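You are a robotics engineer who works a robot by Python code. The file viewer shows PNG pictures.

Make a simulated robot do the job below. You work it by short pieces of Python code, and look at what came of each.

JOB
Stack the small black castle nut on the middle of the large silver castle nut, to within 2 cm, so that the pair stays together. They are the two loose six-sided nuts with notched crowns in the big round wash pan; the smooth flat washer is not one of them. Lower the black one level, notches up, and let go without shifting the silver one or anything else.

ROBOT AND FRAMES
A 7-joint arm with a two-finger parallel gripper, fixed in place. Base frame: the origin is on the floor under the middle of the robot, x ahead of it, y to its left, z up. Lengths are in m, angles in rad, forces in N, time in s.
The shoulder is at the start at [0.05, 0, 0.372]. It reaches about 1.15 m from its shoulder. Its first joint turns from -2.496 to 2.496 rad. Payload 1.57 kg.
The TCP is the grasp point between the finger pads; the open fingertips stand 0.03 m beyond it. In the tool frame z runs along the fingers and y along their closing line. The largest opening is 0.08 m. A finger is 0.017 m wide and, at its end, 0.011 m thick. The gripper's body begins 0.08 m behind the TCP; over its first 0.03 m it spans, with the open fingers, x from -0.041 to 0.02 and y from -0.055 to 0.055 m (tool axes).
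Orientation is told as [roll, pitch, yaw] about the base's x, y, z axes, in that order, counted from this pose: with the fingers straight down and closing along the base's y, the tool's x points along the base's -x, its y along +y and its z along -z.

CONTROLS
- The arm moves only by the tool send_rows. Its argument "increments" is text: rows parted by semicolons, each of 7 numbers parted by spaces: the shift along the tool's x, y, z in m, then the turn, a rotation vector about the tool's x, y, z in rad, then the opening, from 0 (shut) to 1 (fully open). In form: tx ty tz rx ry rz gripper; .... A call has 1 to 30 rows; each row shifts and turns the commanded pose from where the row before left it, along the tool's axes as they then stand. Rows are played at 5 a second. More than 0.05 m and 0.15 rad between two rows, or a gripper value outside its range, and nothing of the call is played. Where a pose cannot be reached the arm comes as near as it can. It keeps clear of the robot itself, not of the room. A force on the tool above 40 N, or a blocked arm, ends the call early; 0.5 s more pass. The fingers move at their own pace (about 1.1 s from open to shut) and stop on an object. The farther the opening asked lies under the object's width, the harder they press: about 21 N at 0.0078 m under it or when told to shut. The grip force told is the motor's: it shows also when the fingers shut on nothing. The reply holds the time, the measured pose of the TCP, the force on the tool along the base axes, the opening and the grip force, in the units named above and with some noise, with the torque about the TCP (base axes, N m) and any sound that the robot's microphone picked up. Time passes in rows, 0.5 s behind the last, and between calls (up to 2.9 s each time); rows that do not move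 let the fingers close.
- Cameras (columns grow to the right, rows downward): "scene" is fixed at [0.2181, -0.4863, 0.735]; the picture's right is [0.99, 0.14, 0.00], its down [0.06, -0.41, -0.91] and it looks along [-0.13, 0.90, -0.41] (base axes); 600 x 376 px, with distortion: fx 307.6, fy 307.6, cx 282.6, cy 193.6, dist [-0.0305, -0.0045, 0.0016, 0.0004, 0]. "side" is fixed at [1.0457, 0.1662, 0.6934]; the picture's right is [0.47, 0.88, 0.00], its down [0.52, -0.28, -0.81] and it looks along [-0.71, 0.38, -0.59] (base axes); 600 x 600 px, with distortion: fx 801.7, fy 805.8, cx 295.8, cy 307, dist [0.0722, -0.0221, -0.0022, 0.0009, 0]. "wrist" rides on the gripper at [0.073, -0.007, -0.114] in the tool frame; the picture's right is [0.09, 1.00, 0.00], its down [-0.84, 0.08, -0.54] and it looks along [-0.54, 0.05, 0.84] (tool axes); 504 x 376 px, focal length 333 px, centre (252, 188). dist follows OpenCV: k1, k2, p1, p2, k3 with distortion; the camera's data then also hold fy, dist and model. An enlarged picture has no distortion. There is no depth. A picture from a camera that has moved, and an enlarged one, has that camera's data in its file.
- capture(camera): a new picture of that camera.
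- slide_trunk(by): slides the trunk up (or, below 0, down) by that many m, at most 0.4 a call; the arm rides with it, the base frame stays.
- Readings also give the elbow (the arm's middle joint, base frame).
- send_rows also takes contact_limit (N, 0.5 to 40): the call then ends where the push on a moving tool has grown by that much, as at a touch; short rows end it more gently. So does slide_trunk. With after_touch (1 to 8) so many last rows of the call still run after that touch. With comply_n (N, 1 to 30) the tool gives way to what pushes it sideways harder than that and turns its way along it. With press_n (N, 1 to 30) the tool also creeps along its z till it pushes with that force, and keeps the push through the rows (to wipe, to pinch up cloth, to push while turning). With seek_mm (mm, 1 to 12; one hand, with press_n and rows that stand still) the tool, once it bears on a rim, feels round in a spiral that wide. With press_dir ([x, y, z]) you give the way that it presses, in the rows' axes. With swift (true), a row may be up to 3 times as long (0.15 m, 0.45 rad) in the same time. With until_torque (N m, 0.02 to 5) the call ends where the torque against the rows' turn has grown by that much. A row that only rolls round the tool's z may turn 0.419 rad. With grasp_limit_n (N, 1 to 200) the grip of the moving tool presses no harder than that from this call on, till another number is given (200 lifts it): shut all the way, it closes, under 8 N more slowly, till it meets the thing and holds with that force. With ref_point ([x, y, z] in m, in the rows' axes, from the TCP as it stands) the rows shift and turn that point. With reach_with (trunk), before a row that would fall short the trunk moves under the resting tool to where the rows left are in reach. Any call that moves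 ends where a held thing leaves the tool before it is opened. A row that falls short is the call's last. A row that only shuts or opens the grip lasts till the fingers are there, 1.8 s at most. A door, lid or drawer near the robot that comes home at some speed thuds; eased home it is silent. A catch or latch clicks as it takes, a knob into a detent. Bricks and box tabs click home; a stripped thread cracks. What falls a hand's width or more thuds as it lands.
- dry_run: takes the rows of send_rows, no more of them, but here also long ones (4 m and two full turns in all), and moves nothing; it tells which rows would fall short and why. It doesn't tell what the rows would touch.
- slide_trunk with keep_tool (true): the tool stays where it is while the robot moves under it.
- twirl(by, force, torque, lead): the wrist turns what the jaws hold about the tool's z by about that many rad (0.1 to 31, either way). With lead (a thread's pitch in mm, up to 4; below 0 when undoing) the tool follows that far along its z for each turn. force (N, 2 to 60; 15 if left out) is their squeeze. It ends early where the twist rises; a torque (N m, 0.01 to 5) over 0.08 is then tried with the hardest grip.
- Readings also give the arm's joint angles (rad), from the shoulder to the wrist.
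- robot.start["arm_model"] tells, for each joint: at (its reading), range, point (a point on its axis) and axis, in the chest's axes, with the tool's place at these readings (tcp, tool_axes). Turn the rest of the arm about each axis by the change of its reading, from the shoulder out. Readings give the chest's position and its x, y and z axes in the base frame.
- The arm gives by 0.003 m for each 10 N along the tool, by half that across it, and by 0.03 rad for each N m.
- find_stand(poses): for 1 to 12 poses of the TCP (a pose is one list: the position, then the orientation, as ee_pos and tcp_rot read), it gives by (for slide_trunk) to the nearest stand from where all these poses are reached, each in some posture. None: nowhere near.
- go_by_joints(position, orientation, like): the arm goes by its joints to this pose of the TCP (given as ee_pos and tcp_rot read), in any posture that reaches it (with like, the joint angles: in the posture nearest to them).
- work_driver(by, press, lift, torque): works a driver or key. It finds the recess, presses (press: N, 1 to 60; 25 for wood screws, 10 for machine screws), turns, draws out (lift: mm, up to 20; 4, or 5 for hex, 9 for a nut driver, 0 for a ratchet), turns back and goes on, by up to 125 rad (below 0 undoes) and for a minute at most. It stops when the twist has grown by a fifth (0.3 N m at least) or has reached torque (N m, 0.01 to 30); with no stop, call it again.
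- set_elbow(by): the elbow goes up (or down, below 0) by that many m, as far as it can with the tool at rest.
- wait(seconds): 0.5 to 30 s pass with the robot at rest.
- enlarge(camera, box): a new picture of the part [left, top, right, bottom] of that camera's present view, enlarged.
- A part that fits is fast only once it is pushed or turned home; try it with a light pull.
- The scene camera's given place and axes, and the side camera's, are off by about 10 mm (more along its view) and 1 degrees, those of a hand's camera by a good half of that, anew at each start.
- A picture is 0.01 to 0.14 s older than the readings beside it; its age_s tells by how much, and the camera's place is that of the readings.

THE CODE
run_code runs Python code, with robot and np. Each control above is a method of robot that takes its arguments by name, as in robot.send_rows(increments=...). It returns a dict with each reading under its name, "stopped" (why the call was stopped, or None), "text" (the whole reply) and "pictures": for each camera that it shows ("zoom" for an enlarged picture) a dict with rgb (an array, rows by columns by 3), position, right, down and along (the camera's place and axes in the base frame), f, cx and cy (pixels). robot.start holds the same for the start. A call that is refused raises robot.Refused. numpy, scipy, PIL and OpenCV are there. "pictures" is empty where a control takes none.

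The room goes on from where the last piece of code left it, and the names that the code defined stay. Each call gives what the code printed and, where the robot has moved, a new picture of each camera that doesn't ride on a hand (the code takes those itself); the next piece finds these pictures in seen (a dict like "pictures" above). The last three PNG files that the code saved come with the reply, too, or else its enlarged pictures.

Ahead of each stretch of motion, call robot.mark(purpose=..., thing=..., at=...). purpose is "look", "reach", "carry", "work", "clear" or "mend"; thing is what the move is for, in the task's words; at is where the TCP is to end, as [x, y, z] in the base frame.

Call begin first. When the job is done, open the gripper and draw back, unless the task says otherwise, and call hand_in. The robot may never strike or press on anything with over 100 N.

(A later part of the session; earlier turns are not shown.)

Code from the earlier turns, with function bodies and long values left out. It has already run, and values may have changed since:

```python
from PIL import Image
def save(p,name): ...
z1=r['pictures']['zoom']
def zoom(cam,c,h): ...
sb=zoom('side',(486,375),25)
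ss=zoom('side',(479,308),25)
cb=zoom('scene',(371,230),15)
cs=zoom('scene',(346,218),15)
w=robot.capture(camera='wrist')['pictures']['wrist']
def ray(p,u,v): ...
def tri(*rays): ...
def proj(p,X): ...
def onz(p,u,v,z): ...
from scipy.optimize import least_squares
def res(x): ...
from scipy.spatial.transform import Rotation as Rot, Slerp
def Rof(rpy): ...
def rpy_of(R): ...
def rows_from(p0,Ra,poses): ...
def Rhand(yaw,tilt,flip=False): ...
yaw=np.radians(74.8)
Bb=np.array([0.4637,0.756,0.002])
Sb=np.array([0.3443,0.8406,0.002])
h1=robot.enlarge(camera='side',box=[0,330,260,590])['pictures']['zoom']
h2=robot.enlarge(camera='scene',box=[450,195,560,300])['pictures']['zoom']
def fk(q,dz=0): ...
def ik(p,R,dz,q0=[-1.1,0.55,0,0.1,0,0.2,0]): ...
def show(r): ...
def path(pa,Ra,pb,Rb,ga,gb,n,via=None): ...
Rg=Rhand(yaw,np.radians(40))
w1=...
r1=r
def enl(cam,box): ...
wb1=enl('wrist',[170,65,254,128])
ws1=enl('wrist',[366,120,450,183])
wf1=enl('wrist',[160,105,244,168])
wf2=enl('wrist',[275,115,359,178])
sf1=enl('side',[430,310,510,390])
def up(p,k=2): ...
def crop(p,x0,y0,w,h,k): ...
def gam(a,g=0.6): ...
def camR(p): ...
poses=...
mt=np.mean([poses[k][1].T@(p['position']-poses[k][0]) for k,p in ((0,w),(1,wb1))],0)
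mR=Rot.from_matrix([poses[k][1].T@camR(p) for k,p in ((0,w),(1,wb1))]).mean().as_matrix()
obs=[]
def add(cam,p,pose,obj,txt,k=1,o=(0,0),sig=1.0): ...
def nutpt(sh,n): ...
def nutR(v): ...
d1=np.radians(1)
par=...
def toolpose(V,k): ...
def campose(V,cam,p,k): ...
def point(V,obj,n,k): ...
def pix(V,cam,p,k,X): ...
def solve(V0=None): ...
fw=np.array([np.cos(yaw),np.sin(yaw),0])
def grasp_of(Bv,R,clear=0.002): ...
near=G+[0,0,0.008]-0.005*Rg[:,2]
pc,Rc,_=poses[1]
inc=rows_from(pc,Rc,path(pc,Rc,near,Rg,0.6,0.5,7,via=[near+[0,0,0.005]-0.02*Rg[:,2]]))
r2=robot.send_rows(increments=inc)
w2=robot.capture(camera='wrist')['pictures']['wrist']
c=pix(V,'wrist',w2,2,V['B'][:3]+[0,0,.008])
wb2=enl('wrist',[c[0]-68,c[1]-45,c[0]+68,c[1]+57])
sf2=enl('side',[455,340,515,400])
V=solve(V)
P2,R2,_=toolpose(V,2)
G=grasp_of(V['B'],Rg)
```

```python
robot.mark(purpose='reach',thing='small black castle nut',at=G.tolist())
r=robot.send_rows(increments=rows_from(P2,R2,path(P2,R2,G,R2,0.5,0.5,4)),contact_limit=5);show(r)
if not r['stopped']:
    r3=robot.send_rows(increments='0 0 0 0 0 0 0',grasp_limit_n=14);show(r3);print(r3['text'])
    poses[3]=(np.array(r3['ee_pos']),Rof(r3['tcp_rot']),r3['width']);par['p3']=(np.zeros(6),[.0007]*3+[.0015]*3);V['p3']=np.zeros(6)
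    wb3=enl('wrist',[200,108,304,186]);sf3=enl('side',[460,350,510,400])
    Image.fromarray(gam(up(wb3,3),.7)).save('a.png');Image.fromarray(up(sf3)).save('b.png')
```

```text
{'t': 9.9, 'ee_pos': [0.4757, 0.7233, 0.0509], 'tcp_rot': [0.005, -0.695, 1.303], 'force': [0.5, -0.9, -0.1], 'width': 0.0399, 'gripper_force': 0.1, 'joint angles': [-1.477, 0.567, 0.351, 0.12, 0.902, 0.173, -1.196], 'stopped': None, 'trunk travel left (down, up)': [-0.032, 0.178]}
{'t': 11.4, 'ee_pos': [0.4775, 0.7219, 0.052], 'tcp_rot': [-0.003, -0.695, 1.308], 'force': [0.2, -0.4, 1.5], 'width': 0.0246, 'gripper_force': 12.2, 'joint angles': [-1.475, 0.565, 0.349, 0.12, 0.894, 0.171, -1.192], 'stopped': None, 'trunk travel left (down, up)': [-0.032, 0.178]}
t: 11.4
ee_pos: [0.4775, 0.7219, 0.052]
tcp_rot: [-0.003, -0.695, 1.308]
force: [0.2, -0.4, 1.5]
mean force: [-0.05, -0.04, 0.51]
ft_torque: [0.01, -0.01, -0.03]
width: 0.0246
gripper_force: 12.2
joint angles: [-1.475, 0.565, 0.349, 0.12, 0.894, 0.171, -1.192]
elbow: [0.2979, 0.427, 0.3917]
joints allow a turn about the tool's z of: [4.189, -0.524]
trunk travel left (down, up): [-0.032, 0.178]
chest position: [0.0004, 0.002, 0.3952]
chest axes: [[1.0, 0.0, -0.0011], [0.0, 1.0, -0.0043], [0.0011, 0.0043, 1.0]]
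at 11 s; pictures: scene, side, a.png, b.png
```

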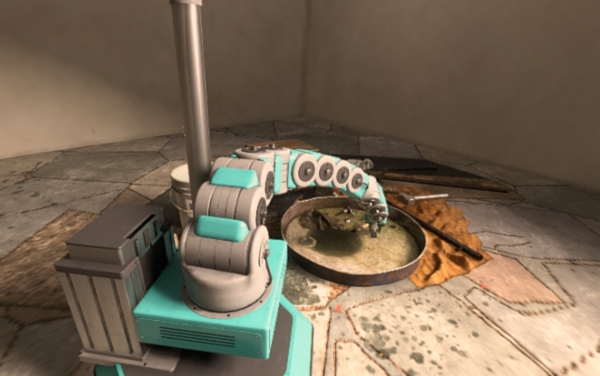

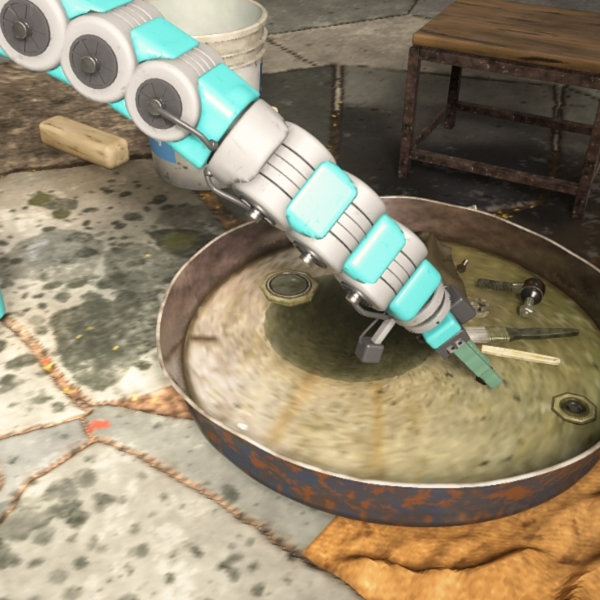

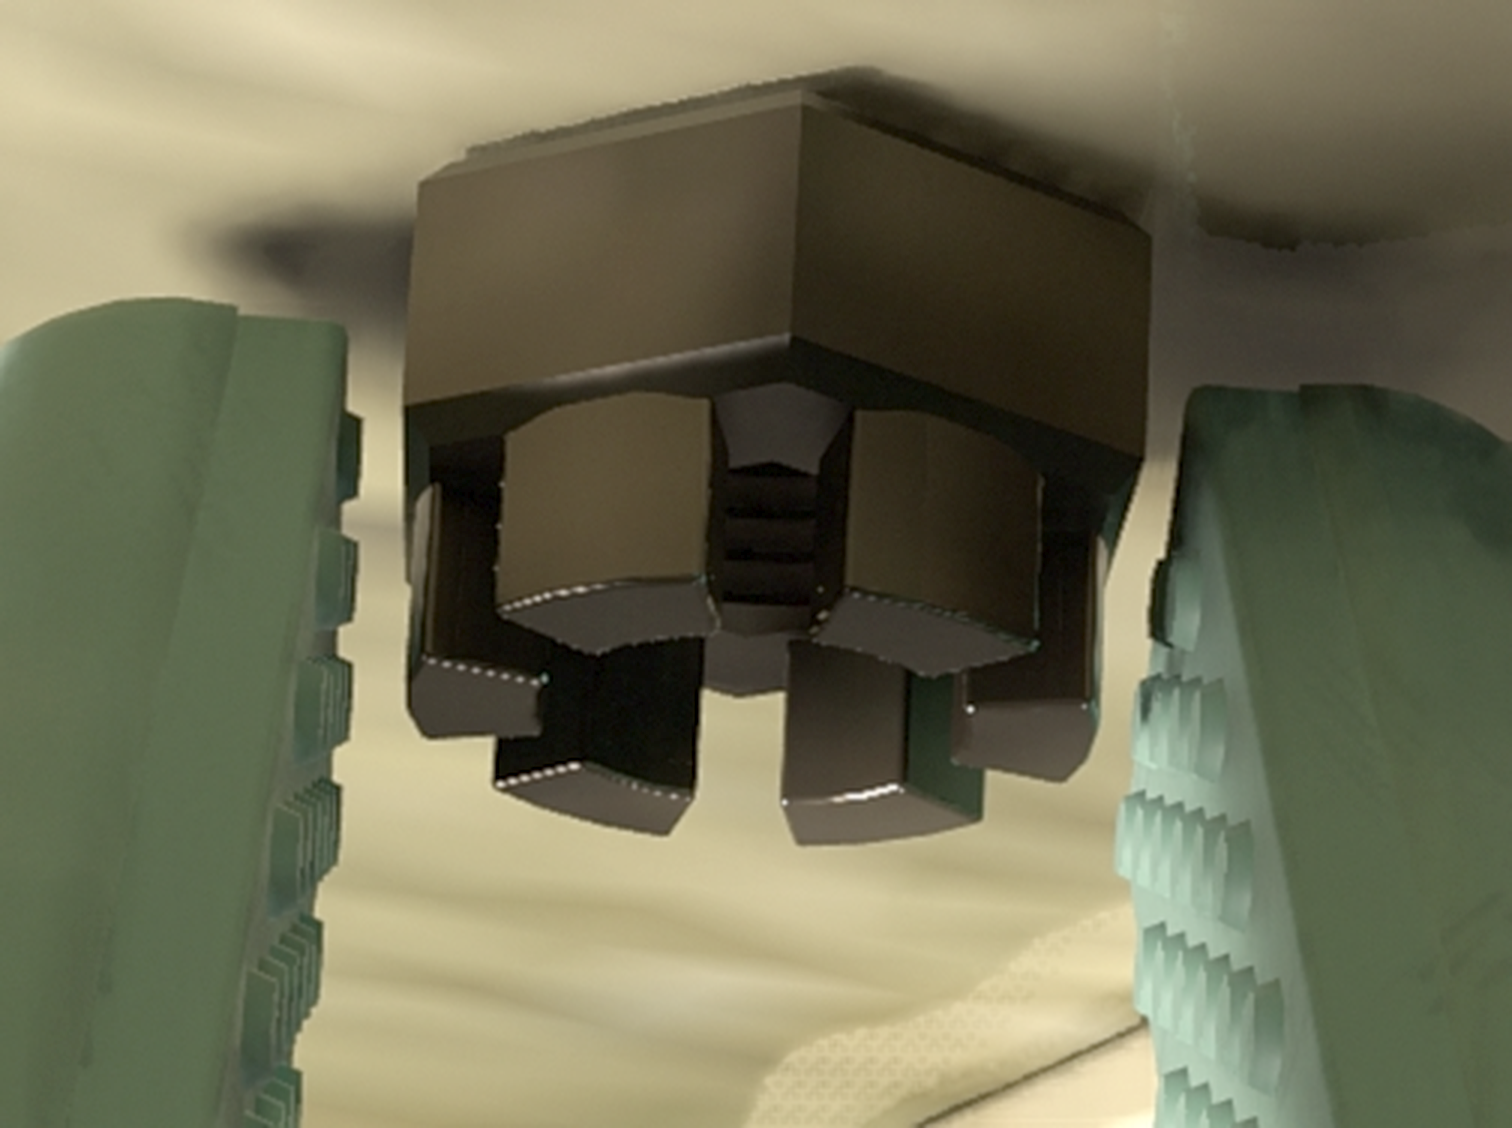

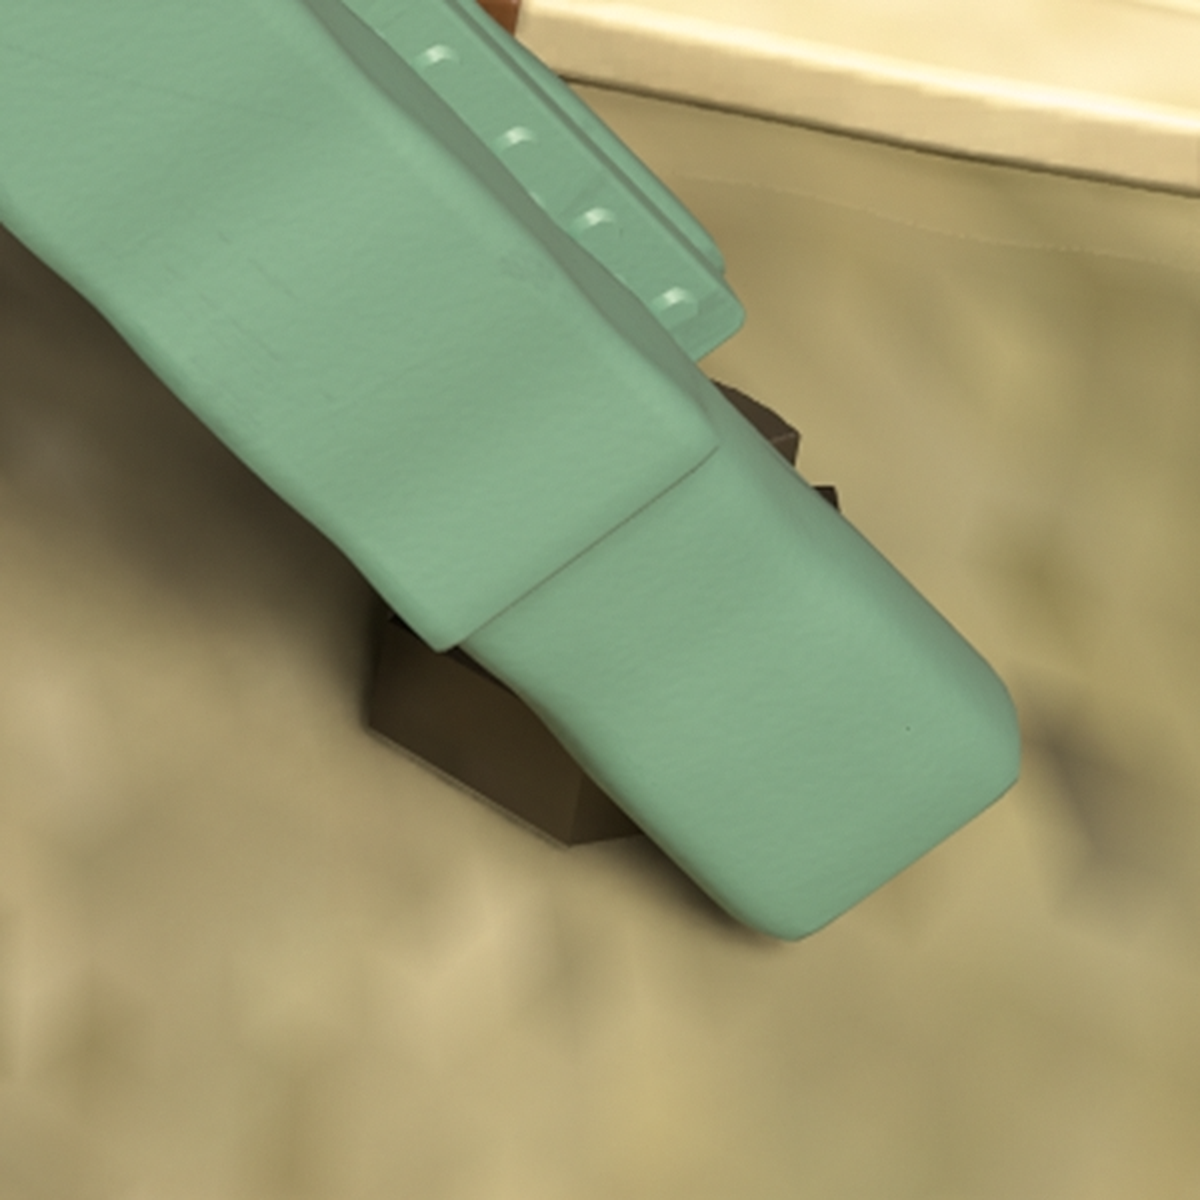

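```python
r=robot.wait(seconds=0.5);print(r['text'])
wb3b=enl('wrist',[200,108,304,186])
Image.fromarray(gam(up(wb3b,3),.7)).save('a.png')
```

```text
t: 11.9
ee_pos: [0.4775, 0.7219, 0.052]
tcp_rot: [-0.001, -0.695, 1.308]
force: [0.3, -0.9, 1.7]
mean force: [-0.14, 0.24, 1.81]
ft_torque: [0.01, 0.02, 0.02]
width: 0.0246
gripper_force: 12.4
joint angles: [-1.475, 0.565, 0.349, 0.12, 0.894, 0.171, -1.192]
elbow: [0.2979, 0.427, 0.3917]
trunk travel left (down, up): [-0.032, 0.178]
chest position: [0.0004, 0.002, 0.3952]
chest axes: [[1.0, 0.0, -0.0011], [0.0, 1.0, -0.0043], [0.0011, 0.0043, 1.0]]
at 12 s; pictures: scene, side, a.png
```

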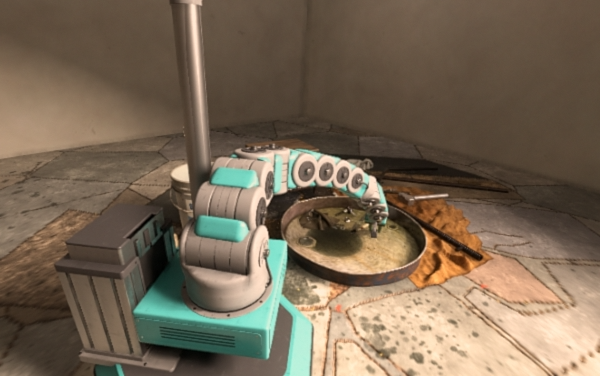

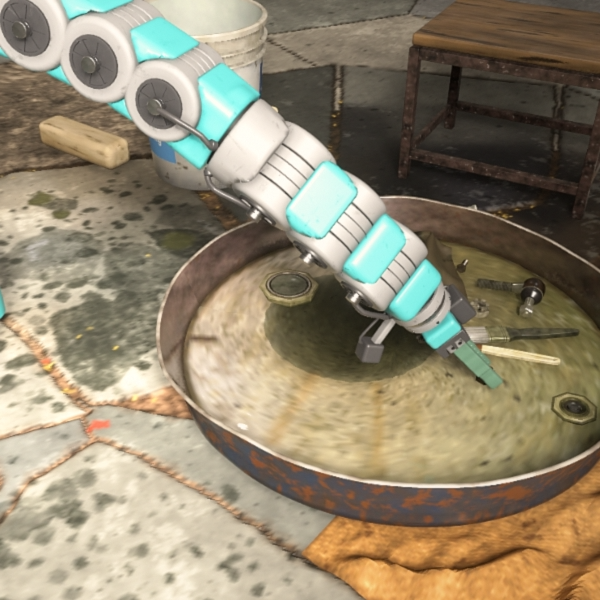

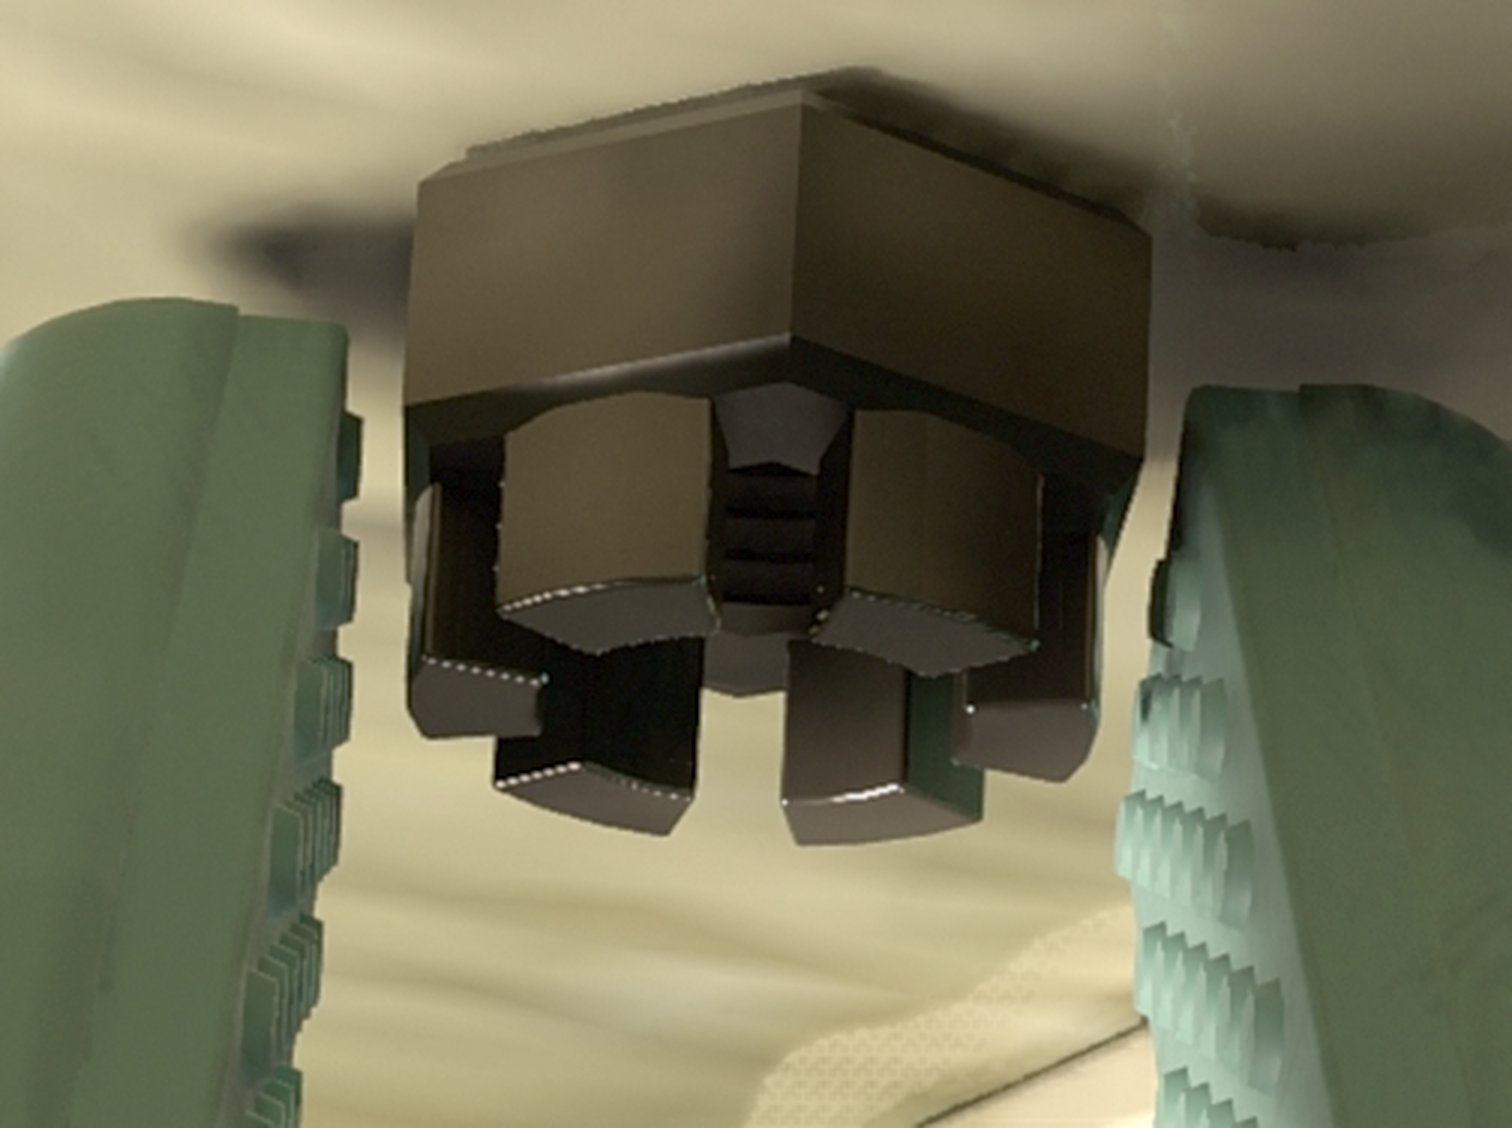

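```python
par['B3']=(V['B'].copy(),[.001,.001,.0003,.01,.01,.05]);V['B3']=V['B'].copy()
held='L4 803 105;U4 790 335;L5 420 184;U5 404 406;L3 1152 238;U3 1146 459;O4- 706 578;O4+ 498 611;I4- 718 633;I4+ 593 654;O3+ 846 589;O3- 1039 648;I3+ 811 640;I3- 933 677;O0- 494 786;O0+ 668 836;I0- 582 765;I0+ 694 799;O1- 798 846;O1+ 983 820;I1- 782 803;I1+ 903 787'
add('wrist',wb3,3,'B3',held,3)
add('wrist',wb3,3,'F','F-+ 346 324;F++ 1190 387',3,sig=1.5)
add('side',sf3,3,'F','F+- 748 321',2,sig=2)
add('side',sf3,None,'B3','L4 367 724;L5 569 845;O1- 800 434;O0+ 835 487',2,sig=1)
V=solve(V)
P3,R3,_=toolpose(V,3)
nt=R3.T@(V['B3'][:3]-P3);nR=R3.T@nutR(V['B3']);print('nut in tool',nt)
top=V['S'][:3]+[0,0,V['shS'][2]]
place=top+[0,0,0.0012]-R3@nt;hover=place+[0,0,0.010];print(place)
pp=path(P3,R3,hover,R3,0,0,14,via=[P3+[0,0,0.065],hover+[0,0,0.035]])
d=robot.dry_run(increments=rows_from(P3,R3,pp+[(place-[0,0,.004],R3,0)]))['text'];print(d)
if d.startswith('every'):
    robot.mark(purpose='carry',thing='small black castle nut',at=place.tolist())
    r4=robot.send_rows(increments=rows_from(P3,R3,pp));show(r4)
    poses[4]=(np.array(r4['ee_pos']),Rof(r4['tcp_rot']),r4['width']);par['p4']=(np.zeros(6),[.0009]*3+[.002]*3);V['p4']=np.zeros(6)
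    wb4=enl('wrist',[200,108,304,186]);ws4=enl('wrist',[204,52,308,130]);sf4=enl('side',[455,275,510,330])
    Image.fromarray(gam(up(wb4,3),.7)).save('a.png');Image.fromarray(up(ws4,3)).save('b.png');Image.fromarray(up(sf4)).save('c.png')
```

```text
rms 0.7777935340430244 [('side', None, 'B', 'O4-', np.float64(2.4)), ('wrist', 1, 'B', 'I4+', np.float64(2.4)), ('wrist', 2, 'B', 'O3+', np.float64(2.4)), ('wrist', 1, 'B', 'I3-', np.float64(2.0)), ('wrist', 3, 'B3', 'O4-', np.float64(1.9))]
side [-0.0028 -0.001  -0.     -0.0034 -0.     -0.0044] +- [0.0032 0.0023 0.0035 0.0024 0.0034 0.0031]
scene [ 0.0028 -0.0044  0.0158 -0.0074  0.0151 -0.0132] +- [0.0061 0.0045 0.0041 0.0025 0.0037 0.0044]
wrist [ 0.0002  0.0004  0.0063 -0.0046 -0.0029  0.0125] +- [0.0005 0.0007 0.0008 0.0038 0.0031 0.0025]
B [0.4807 0.7359 0.0209 0.     0.0065 0.2618] +- [0.0004 0.0006 0.0005 0.0037 0.0035 0.003 ]
S [ 0.3652  0.8169  0.0215 -0.0007  0.0048  0.3848] +- [0.0007 0.0008 0.0006 0.004  0.0037 0.0031]
shB [0.0127 0.0073 0.0139 0.0104 0.0067 0.3192] +- [0.     0.     0.0001 0.     0.     0.0015]
shS [0.0156 0.0073 0.0139 0.0128 0.0083 0.3171] +- [0.0001 0.0001 0.0001 0.     0.     0.0021]
T0 [0.4965 0.8364 0.0247] +- [0.0007 0.0013 0.0009]
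F [0.0082 0.0009 0.0303] +- [0.0001 0.0001 0.0005]
fs [-0.      0.0004  0.0001] +- [0.0028 0.0028 0.0028]
p0 [ 0.0001  0.0001  0.      0.0004 -0.      0.0004] +- [0.0009 0.0009 0.0009 0.002  0.002  0.002 ]
p1 [-0.0004  0.0004  0.0004 -0.0007  0.0004 -0.0002] +- [0.0005 0.0005 0.0004 0.0018 0.0017 0.0017]
p2 [-0.0003 -0.0008 -0.0003  0.0007 -0.0002  0.0001] +- [0.0004 0.0005 0.0004 0.0014 0.0014 0.0014]
p3 [ 0.0003  0.0006 -0.0004 -0.0001  0.0004 -0.0002] +- [0.0005 0.0005 0.0004 0.0015 0.0015 0.0015]
B3 [ 0.4814  0.7353  0.0214 -0.0017 -0.003   0.2587] +- [0.0005 0.0005 0.0003 0.0044 0.0041 0.0041]
nut in tool [0.0091 0.     0.0317]
[0.3616 0.8041 0.0668]
every row is in reach
{'t': 15.1, 'ee_pos': [0.3604, 0.8046, 0.0763], 'tcp_rot': [0.001, -0.7, 1.304], 'force': [-0.3, -0.2, -0.6], 'width': 0.0246, 'gripper_force': 12.4, 'joint angles': [-1.447, 0.529, 0.194, 0.152, 0.579, 0.101, -0.742], 'stopped': None, 'trunk travel left (down, up)': [-0.032, 0.178]}
at 15 s; pictures: scene, side, a.png, b.png, c.png
```

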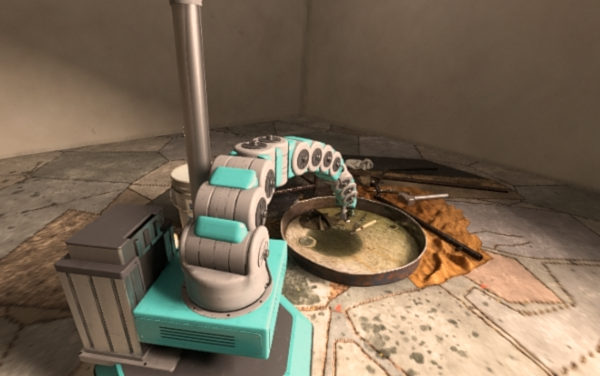

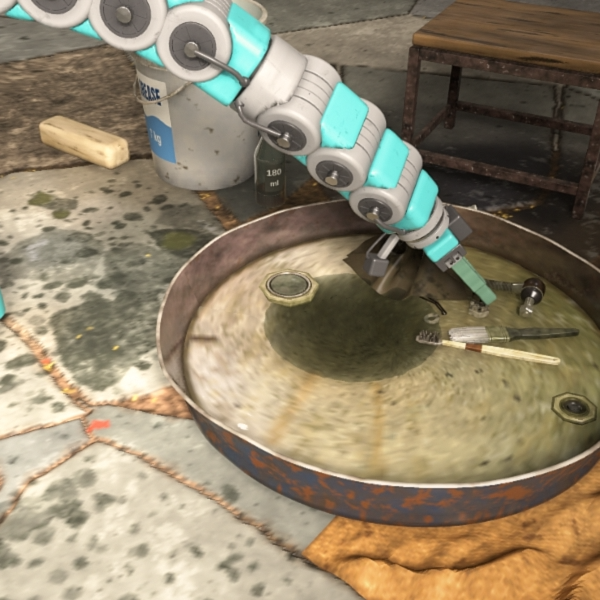

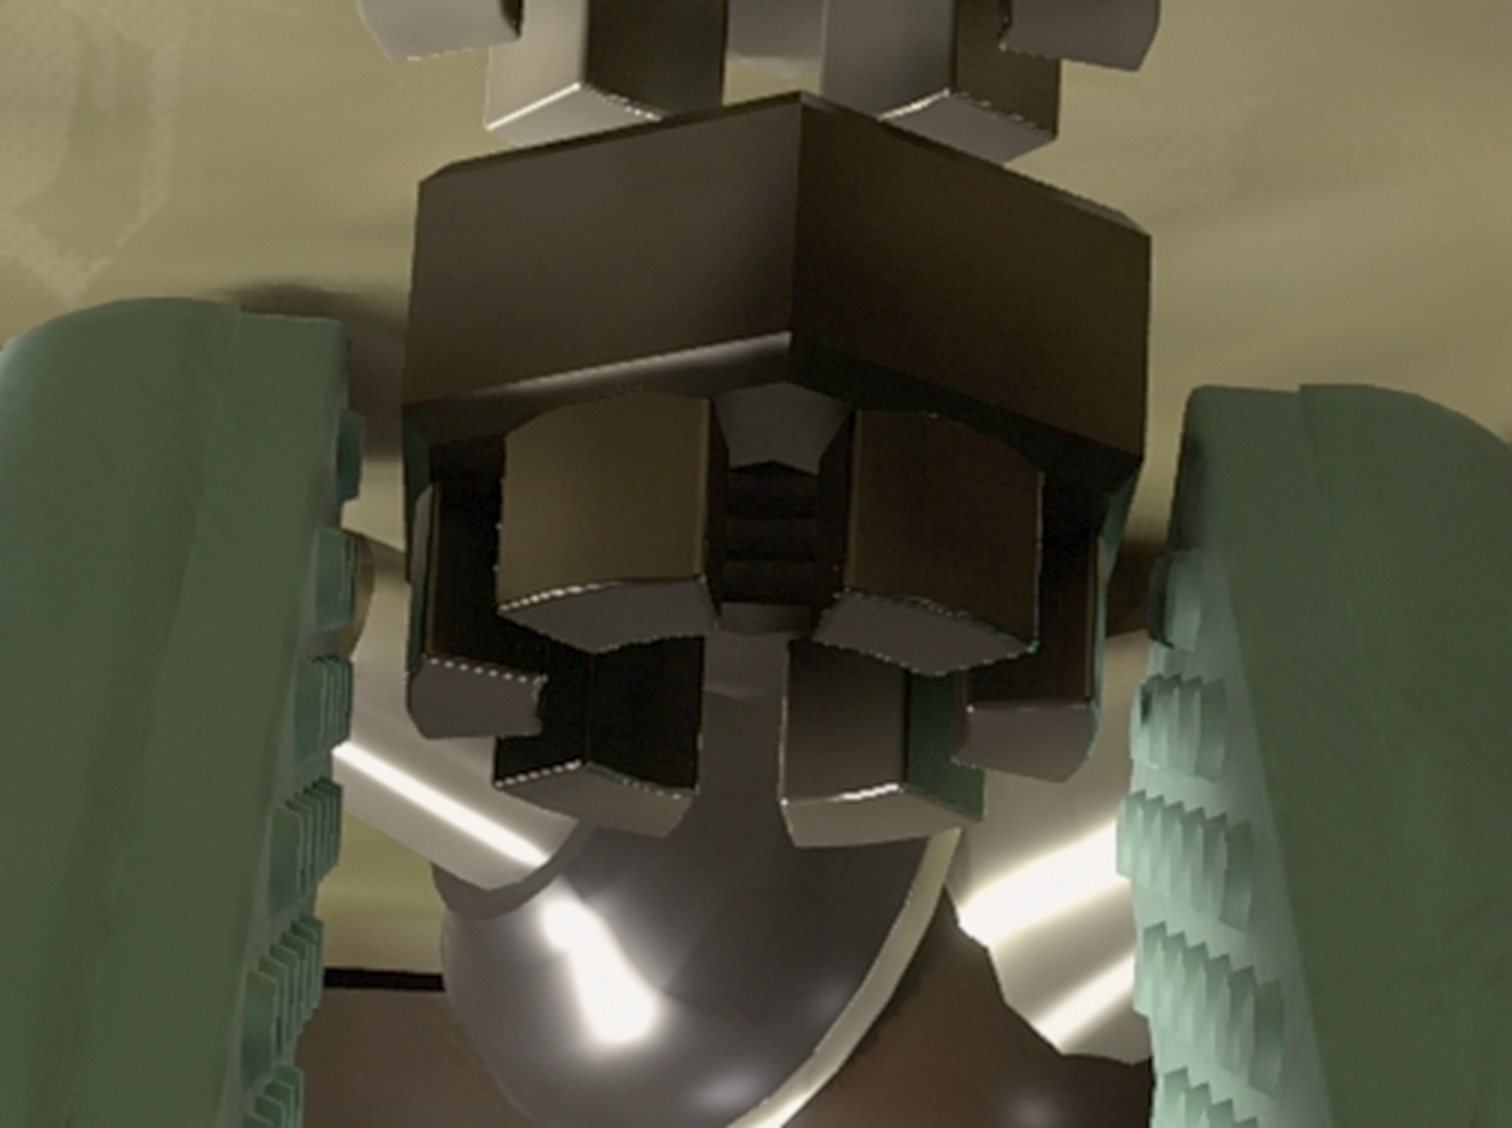

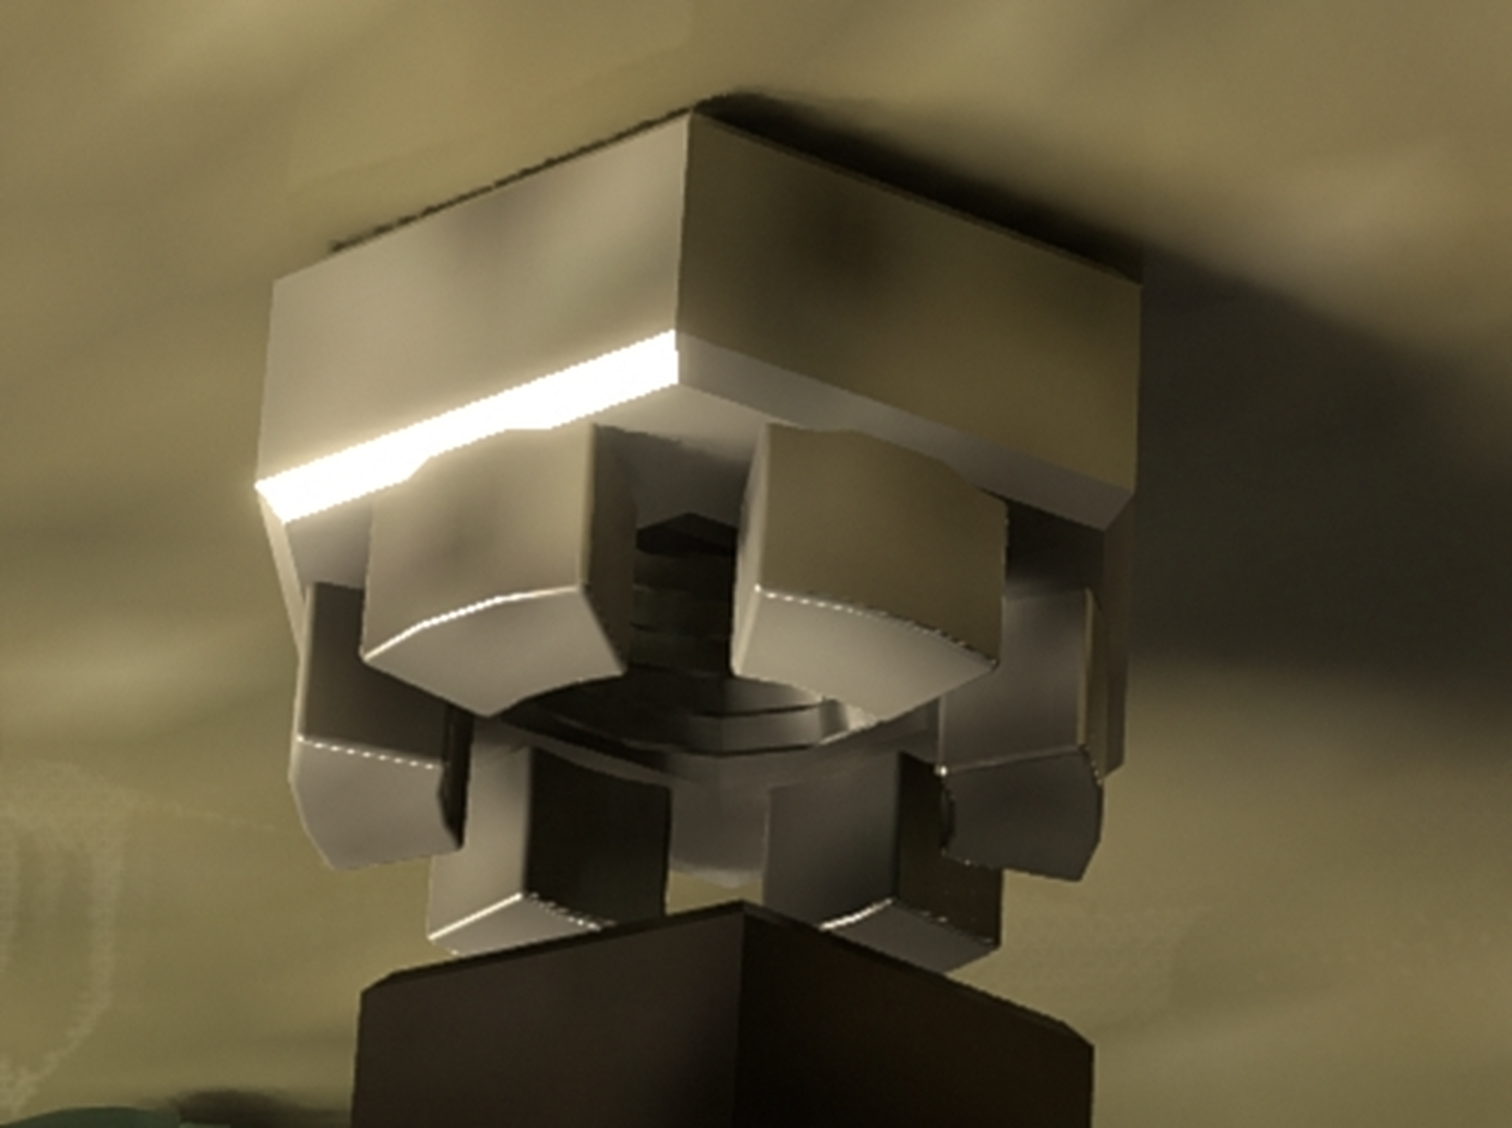

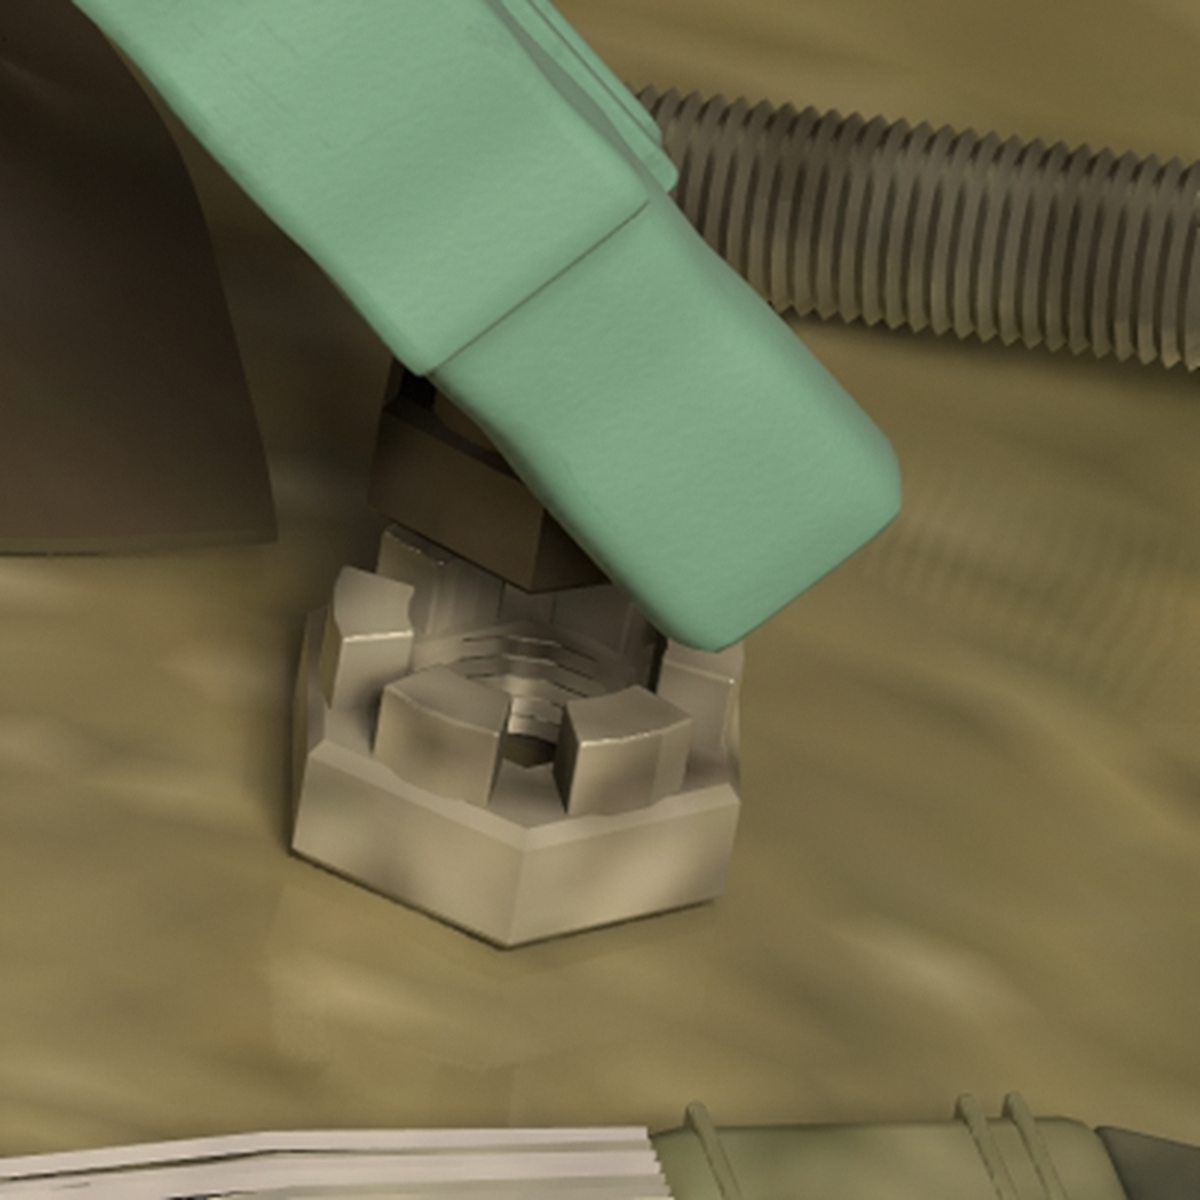

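```python
b4=V['B3'].copy();b4[:3]=poses[4][0]+poses[4][1]@nt
par['B4']=(b4,[.01,.01,.01,.02,.02,.05]);V['B4']=b4.copy()
add('wrist',wb4,4,'B4',held,3)
add('wrist',ws4,4,'S','L4 692 113;U4 677 331;L5 275 283;U5 257 487;L3 1142 288;U3 1136 490;O4- 583 587;O4+ 362 659;I4- 627 673;I4+ 487 717;O3+ 757 588;O3- 1000 666;I3+ 732 672;I3- 876 724;O0- 428 940;I0- 524 895;O1+ 1000 945;I1+ 895 899;O5- 298 738;O5+ 331 869;I5- 443 766;I5+ 462 847;O2+ 1084 746;O2- 1082 881;I2+ 940 771',3)
add('side',sf4,4,'F','F+- 679 180',2,sig=2)
add('side',sf4,None,'B4','L4 367 502;L5 531 590;U4 383 410',2,sig=1)
add('side',sf4,None,'S','L4 293 847;L5 507 945;U5 526 851;U0 740 802;O4+ 499 733;O5- 581 744',2,sig=1)
V=solve(V)
dlt=V['S'][:3]+nutR(V['S'])@[0,0,V['shS'][2]+0.0012]-V['B4'][:3];print('to go',dlt)
```

```text
rms 0.825982371570677 [('wrist', 4, 'S', 'I3-', np.float64(3.3)), ('side', None, 'B', 'O4-', np.float64(2.5)), ('wrist', 1, 'B', 'I4+', np.float64(2.5)), ('wrist', 2, 'B', 'O3+', np.float64(2.3)), ('wrist', 1, 'B', 'I3-', np.float64(2.1))]
side [-0.0031 -0.001   0.0001 -0.0033  0.0002 -0.0045] +- [0.003  0.0022 0.0033 0.0023 0.0032 0.003 ]
scene [ 0.0026 -0.0045  0.0154 -0.0074  0.0151 -0.0133] +- [0.0061 0.0044 0.004  0.0025 0.0037 0.0042]
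wrist [ 0.0001  0.0004  0.0064 -0.0043 -0.0023  0.0126] +- [0.0004 0.0006 0.0007 0.0036 0.0028 0.0024]
B [ 0.4806  0.736   0.0209 -0.0002  0.0068  0.262 ] +- [0.0004 0.0005 0.0005 0.0036 0.0034 0.0028]
S [ 0.365   0.8171  0.0214 -0.0021  0.0045  0.3845] +- [0.0005 0.0006 0.0005 0.0036 0.0033 0.0027]
shB [0.0127 0.0073 0.0139 0.0104 0.0067 0.3201] +- [0.     0.     0.     0.     0.     0.0014]
shS [0.0156 0.0073 0.0139 0.0128 0.0082 0.3187] +- [0.     0.0001 0.0001 0.     0.     0.0016]
T0 [0.4965 0.8367 0.0246] +- [0.0006 0.0012 0.0009]
F [0.0082 0.0009 0.0304] +- [0.0001 0.0001 0.0005]
fs [-0.0003  0.0003  0.0001] +- [0.0028 0.0028 0.0027]
p0 [ 0.0002  0.      0.      0.0004 -0.      0.0004] +- [0.0009 0.0009 0.0009 0.002  0.002  0.002 ]
p1 [-0.0005  0.0004  0.0005 -0.0008  0.0005 -0.0002] +- [0.0004 0.0004 0.0004 0.0017 0.0016 0.0016]
p2 [-0.0003 -0.0007 -0.0004  0.0007 -0.0002  0.    ] +- [0.0004 0.0004 0.0004 0.0014 0.0014 0.0014]
p3 [ 0.0003  0.0006 -0.0004 -0.0001  0.0004 -0.0002] +- [0.0004 0.0005 0.0004 0.0015 0.0015 0.0015]
B3 [ 0.4814  0.7354  0.0214 -0.002  -0.0027  0.2592] +- [0.0005 0.0005 0.0003 0.0042 0.004  0.0039]
p4 [ 0.0001 -0.0002 -0.0001  0.     -0.0001  0.    ] +- [0.0005 0.0005 0.0005 0.0018 0.0017 0.0017]
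B4 [ 0.364   0.8174  0.0461  0.0036 -0.0025  0.2576] +- [0.0005 0.0006 0.0005 0.0046 0.0043 0.0041]
to go [ 0.0011 -0.0003 -0.0095]
at 15 s; pictures: none, as the robot has not moved
```

```python
P4,R4,_=toolpose(V,4)
tgt=P4+dlt+[0,0,-0.0003]
robot.mark(purpose='carry',thing='small black castle nut',at=tgt.tolist())
r5=robot.send_rows(increments=rows_from(P4,R4,path(P4,R4,tgt,R4,0,0,6,via=[tgt+[0,0,0.004]])),contact_limit=2.5);print(r5['text'])
poses[5]=(np.array(r5['ee_pos']),Rof(r5['tcp_rot']),r5['width']);par['p5']=(np.zeros(6),[.0009]*3+[.002]*3);V['p5']=np.zeros(6)
w5=enl('wrist',[186,72,318,171]);sf5=enl('side',[455,275,510,330])
Image.fromarray(gam(up(w5,3),.7)).save('a.png');Image.fromarray(gam(up(sf5),.8)).save('b.png')
```

```text
t: 16.4
ee_pos: [0.3619, 0.804, 0.0662]
tcp_rot: [0.0, -0.696, 1.306]
force: [0.6, 0.7, 0.0]
ft_torque: [0.02, -0.01, 0.02]
width: 0.0246
gripper_force: 12.7
joint angles: [-1.436, 0.538, 0.187, 0.148, 0.599, 0.101, -0.752]
elbow: [0.2306, 0.4801, 0.413]
joints allow a turn about the tool's z of: [3.665, -3.142]
trunk travel left (down, up): [-0.032, 0.178]
chest position: [0.0003, 0.0023, 0.3951]
chest axes: [[1.0, 0.0, -0.0008], [0.0, 1.0, -0.0049], [0.0008, 0.0049, 1.0]]
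at 16 s; pictures: scene, side, a.png, b.png
```

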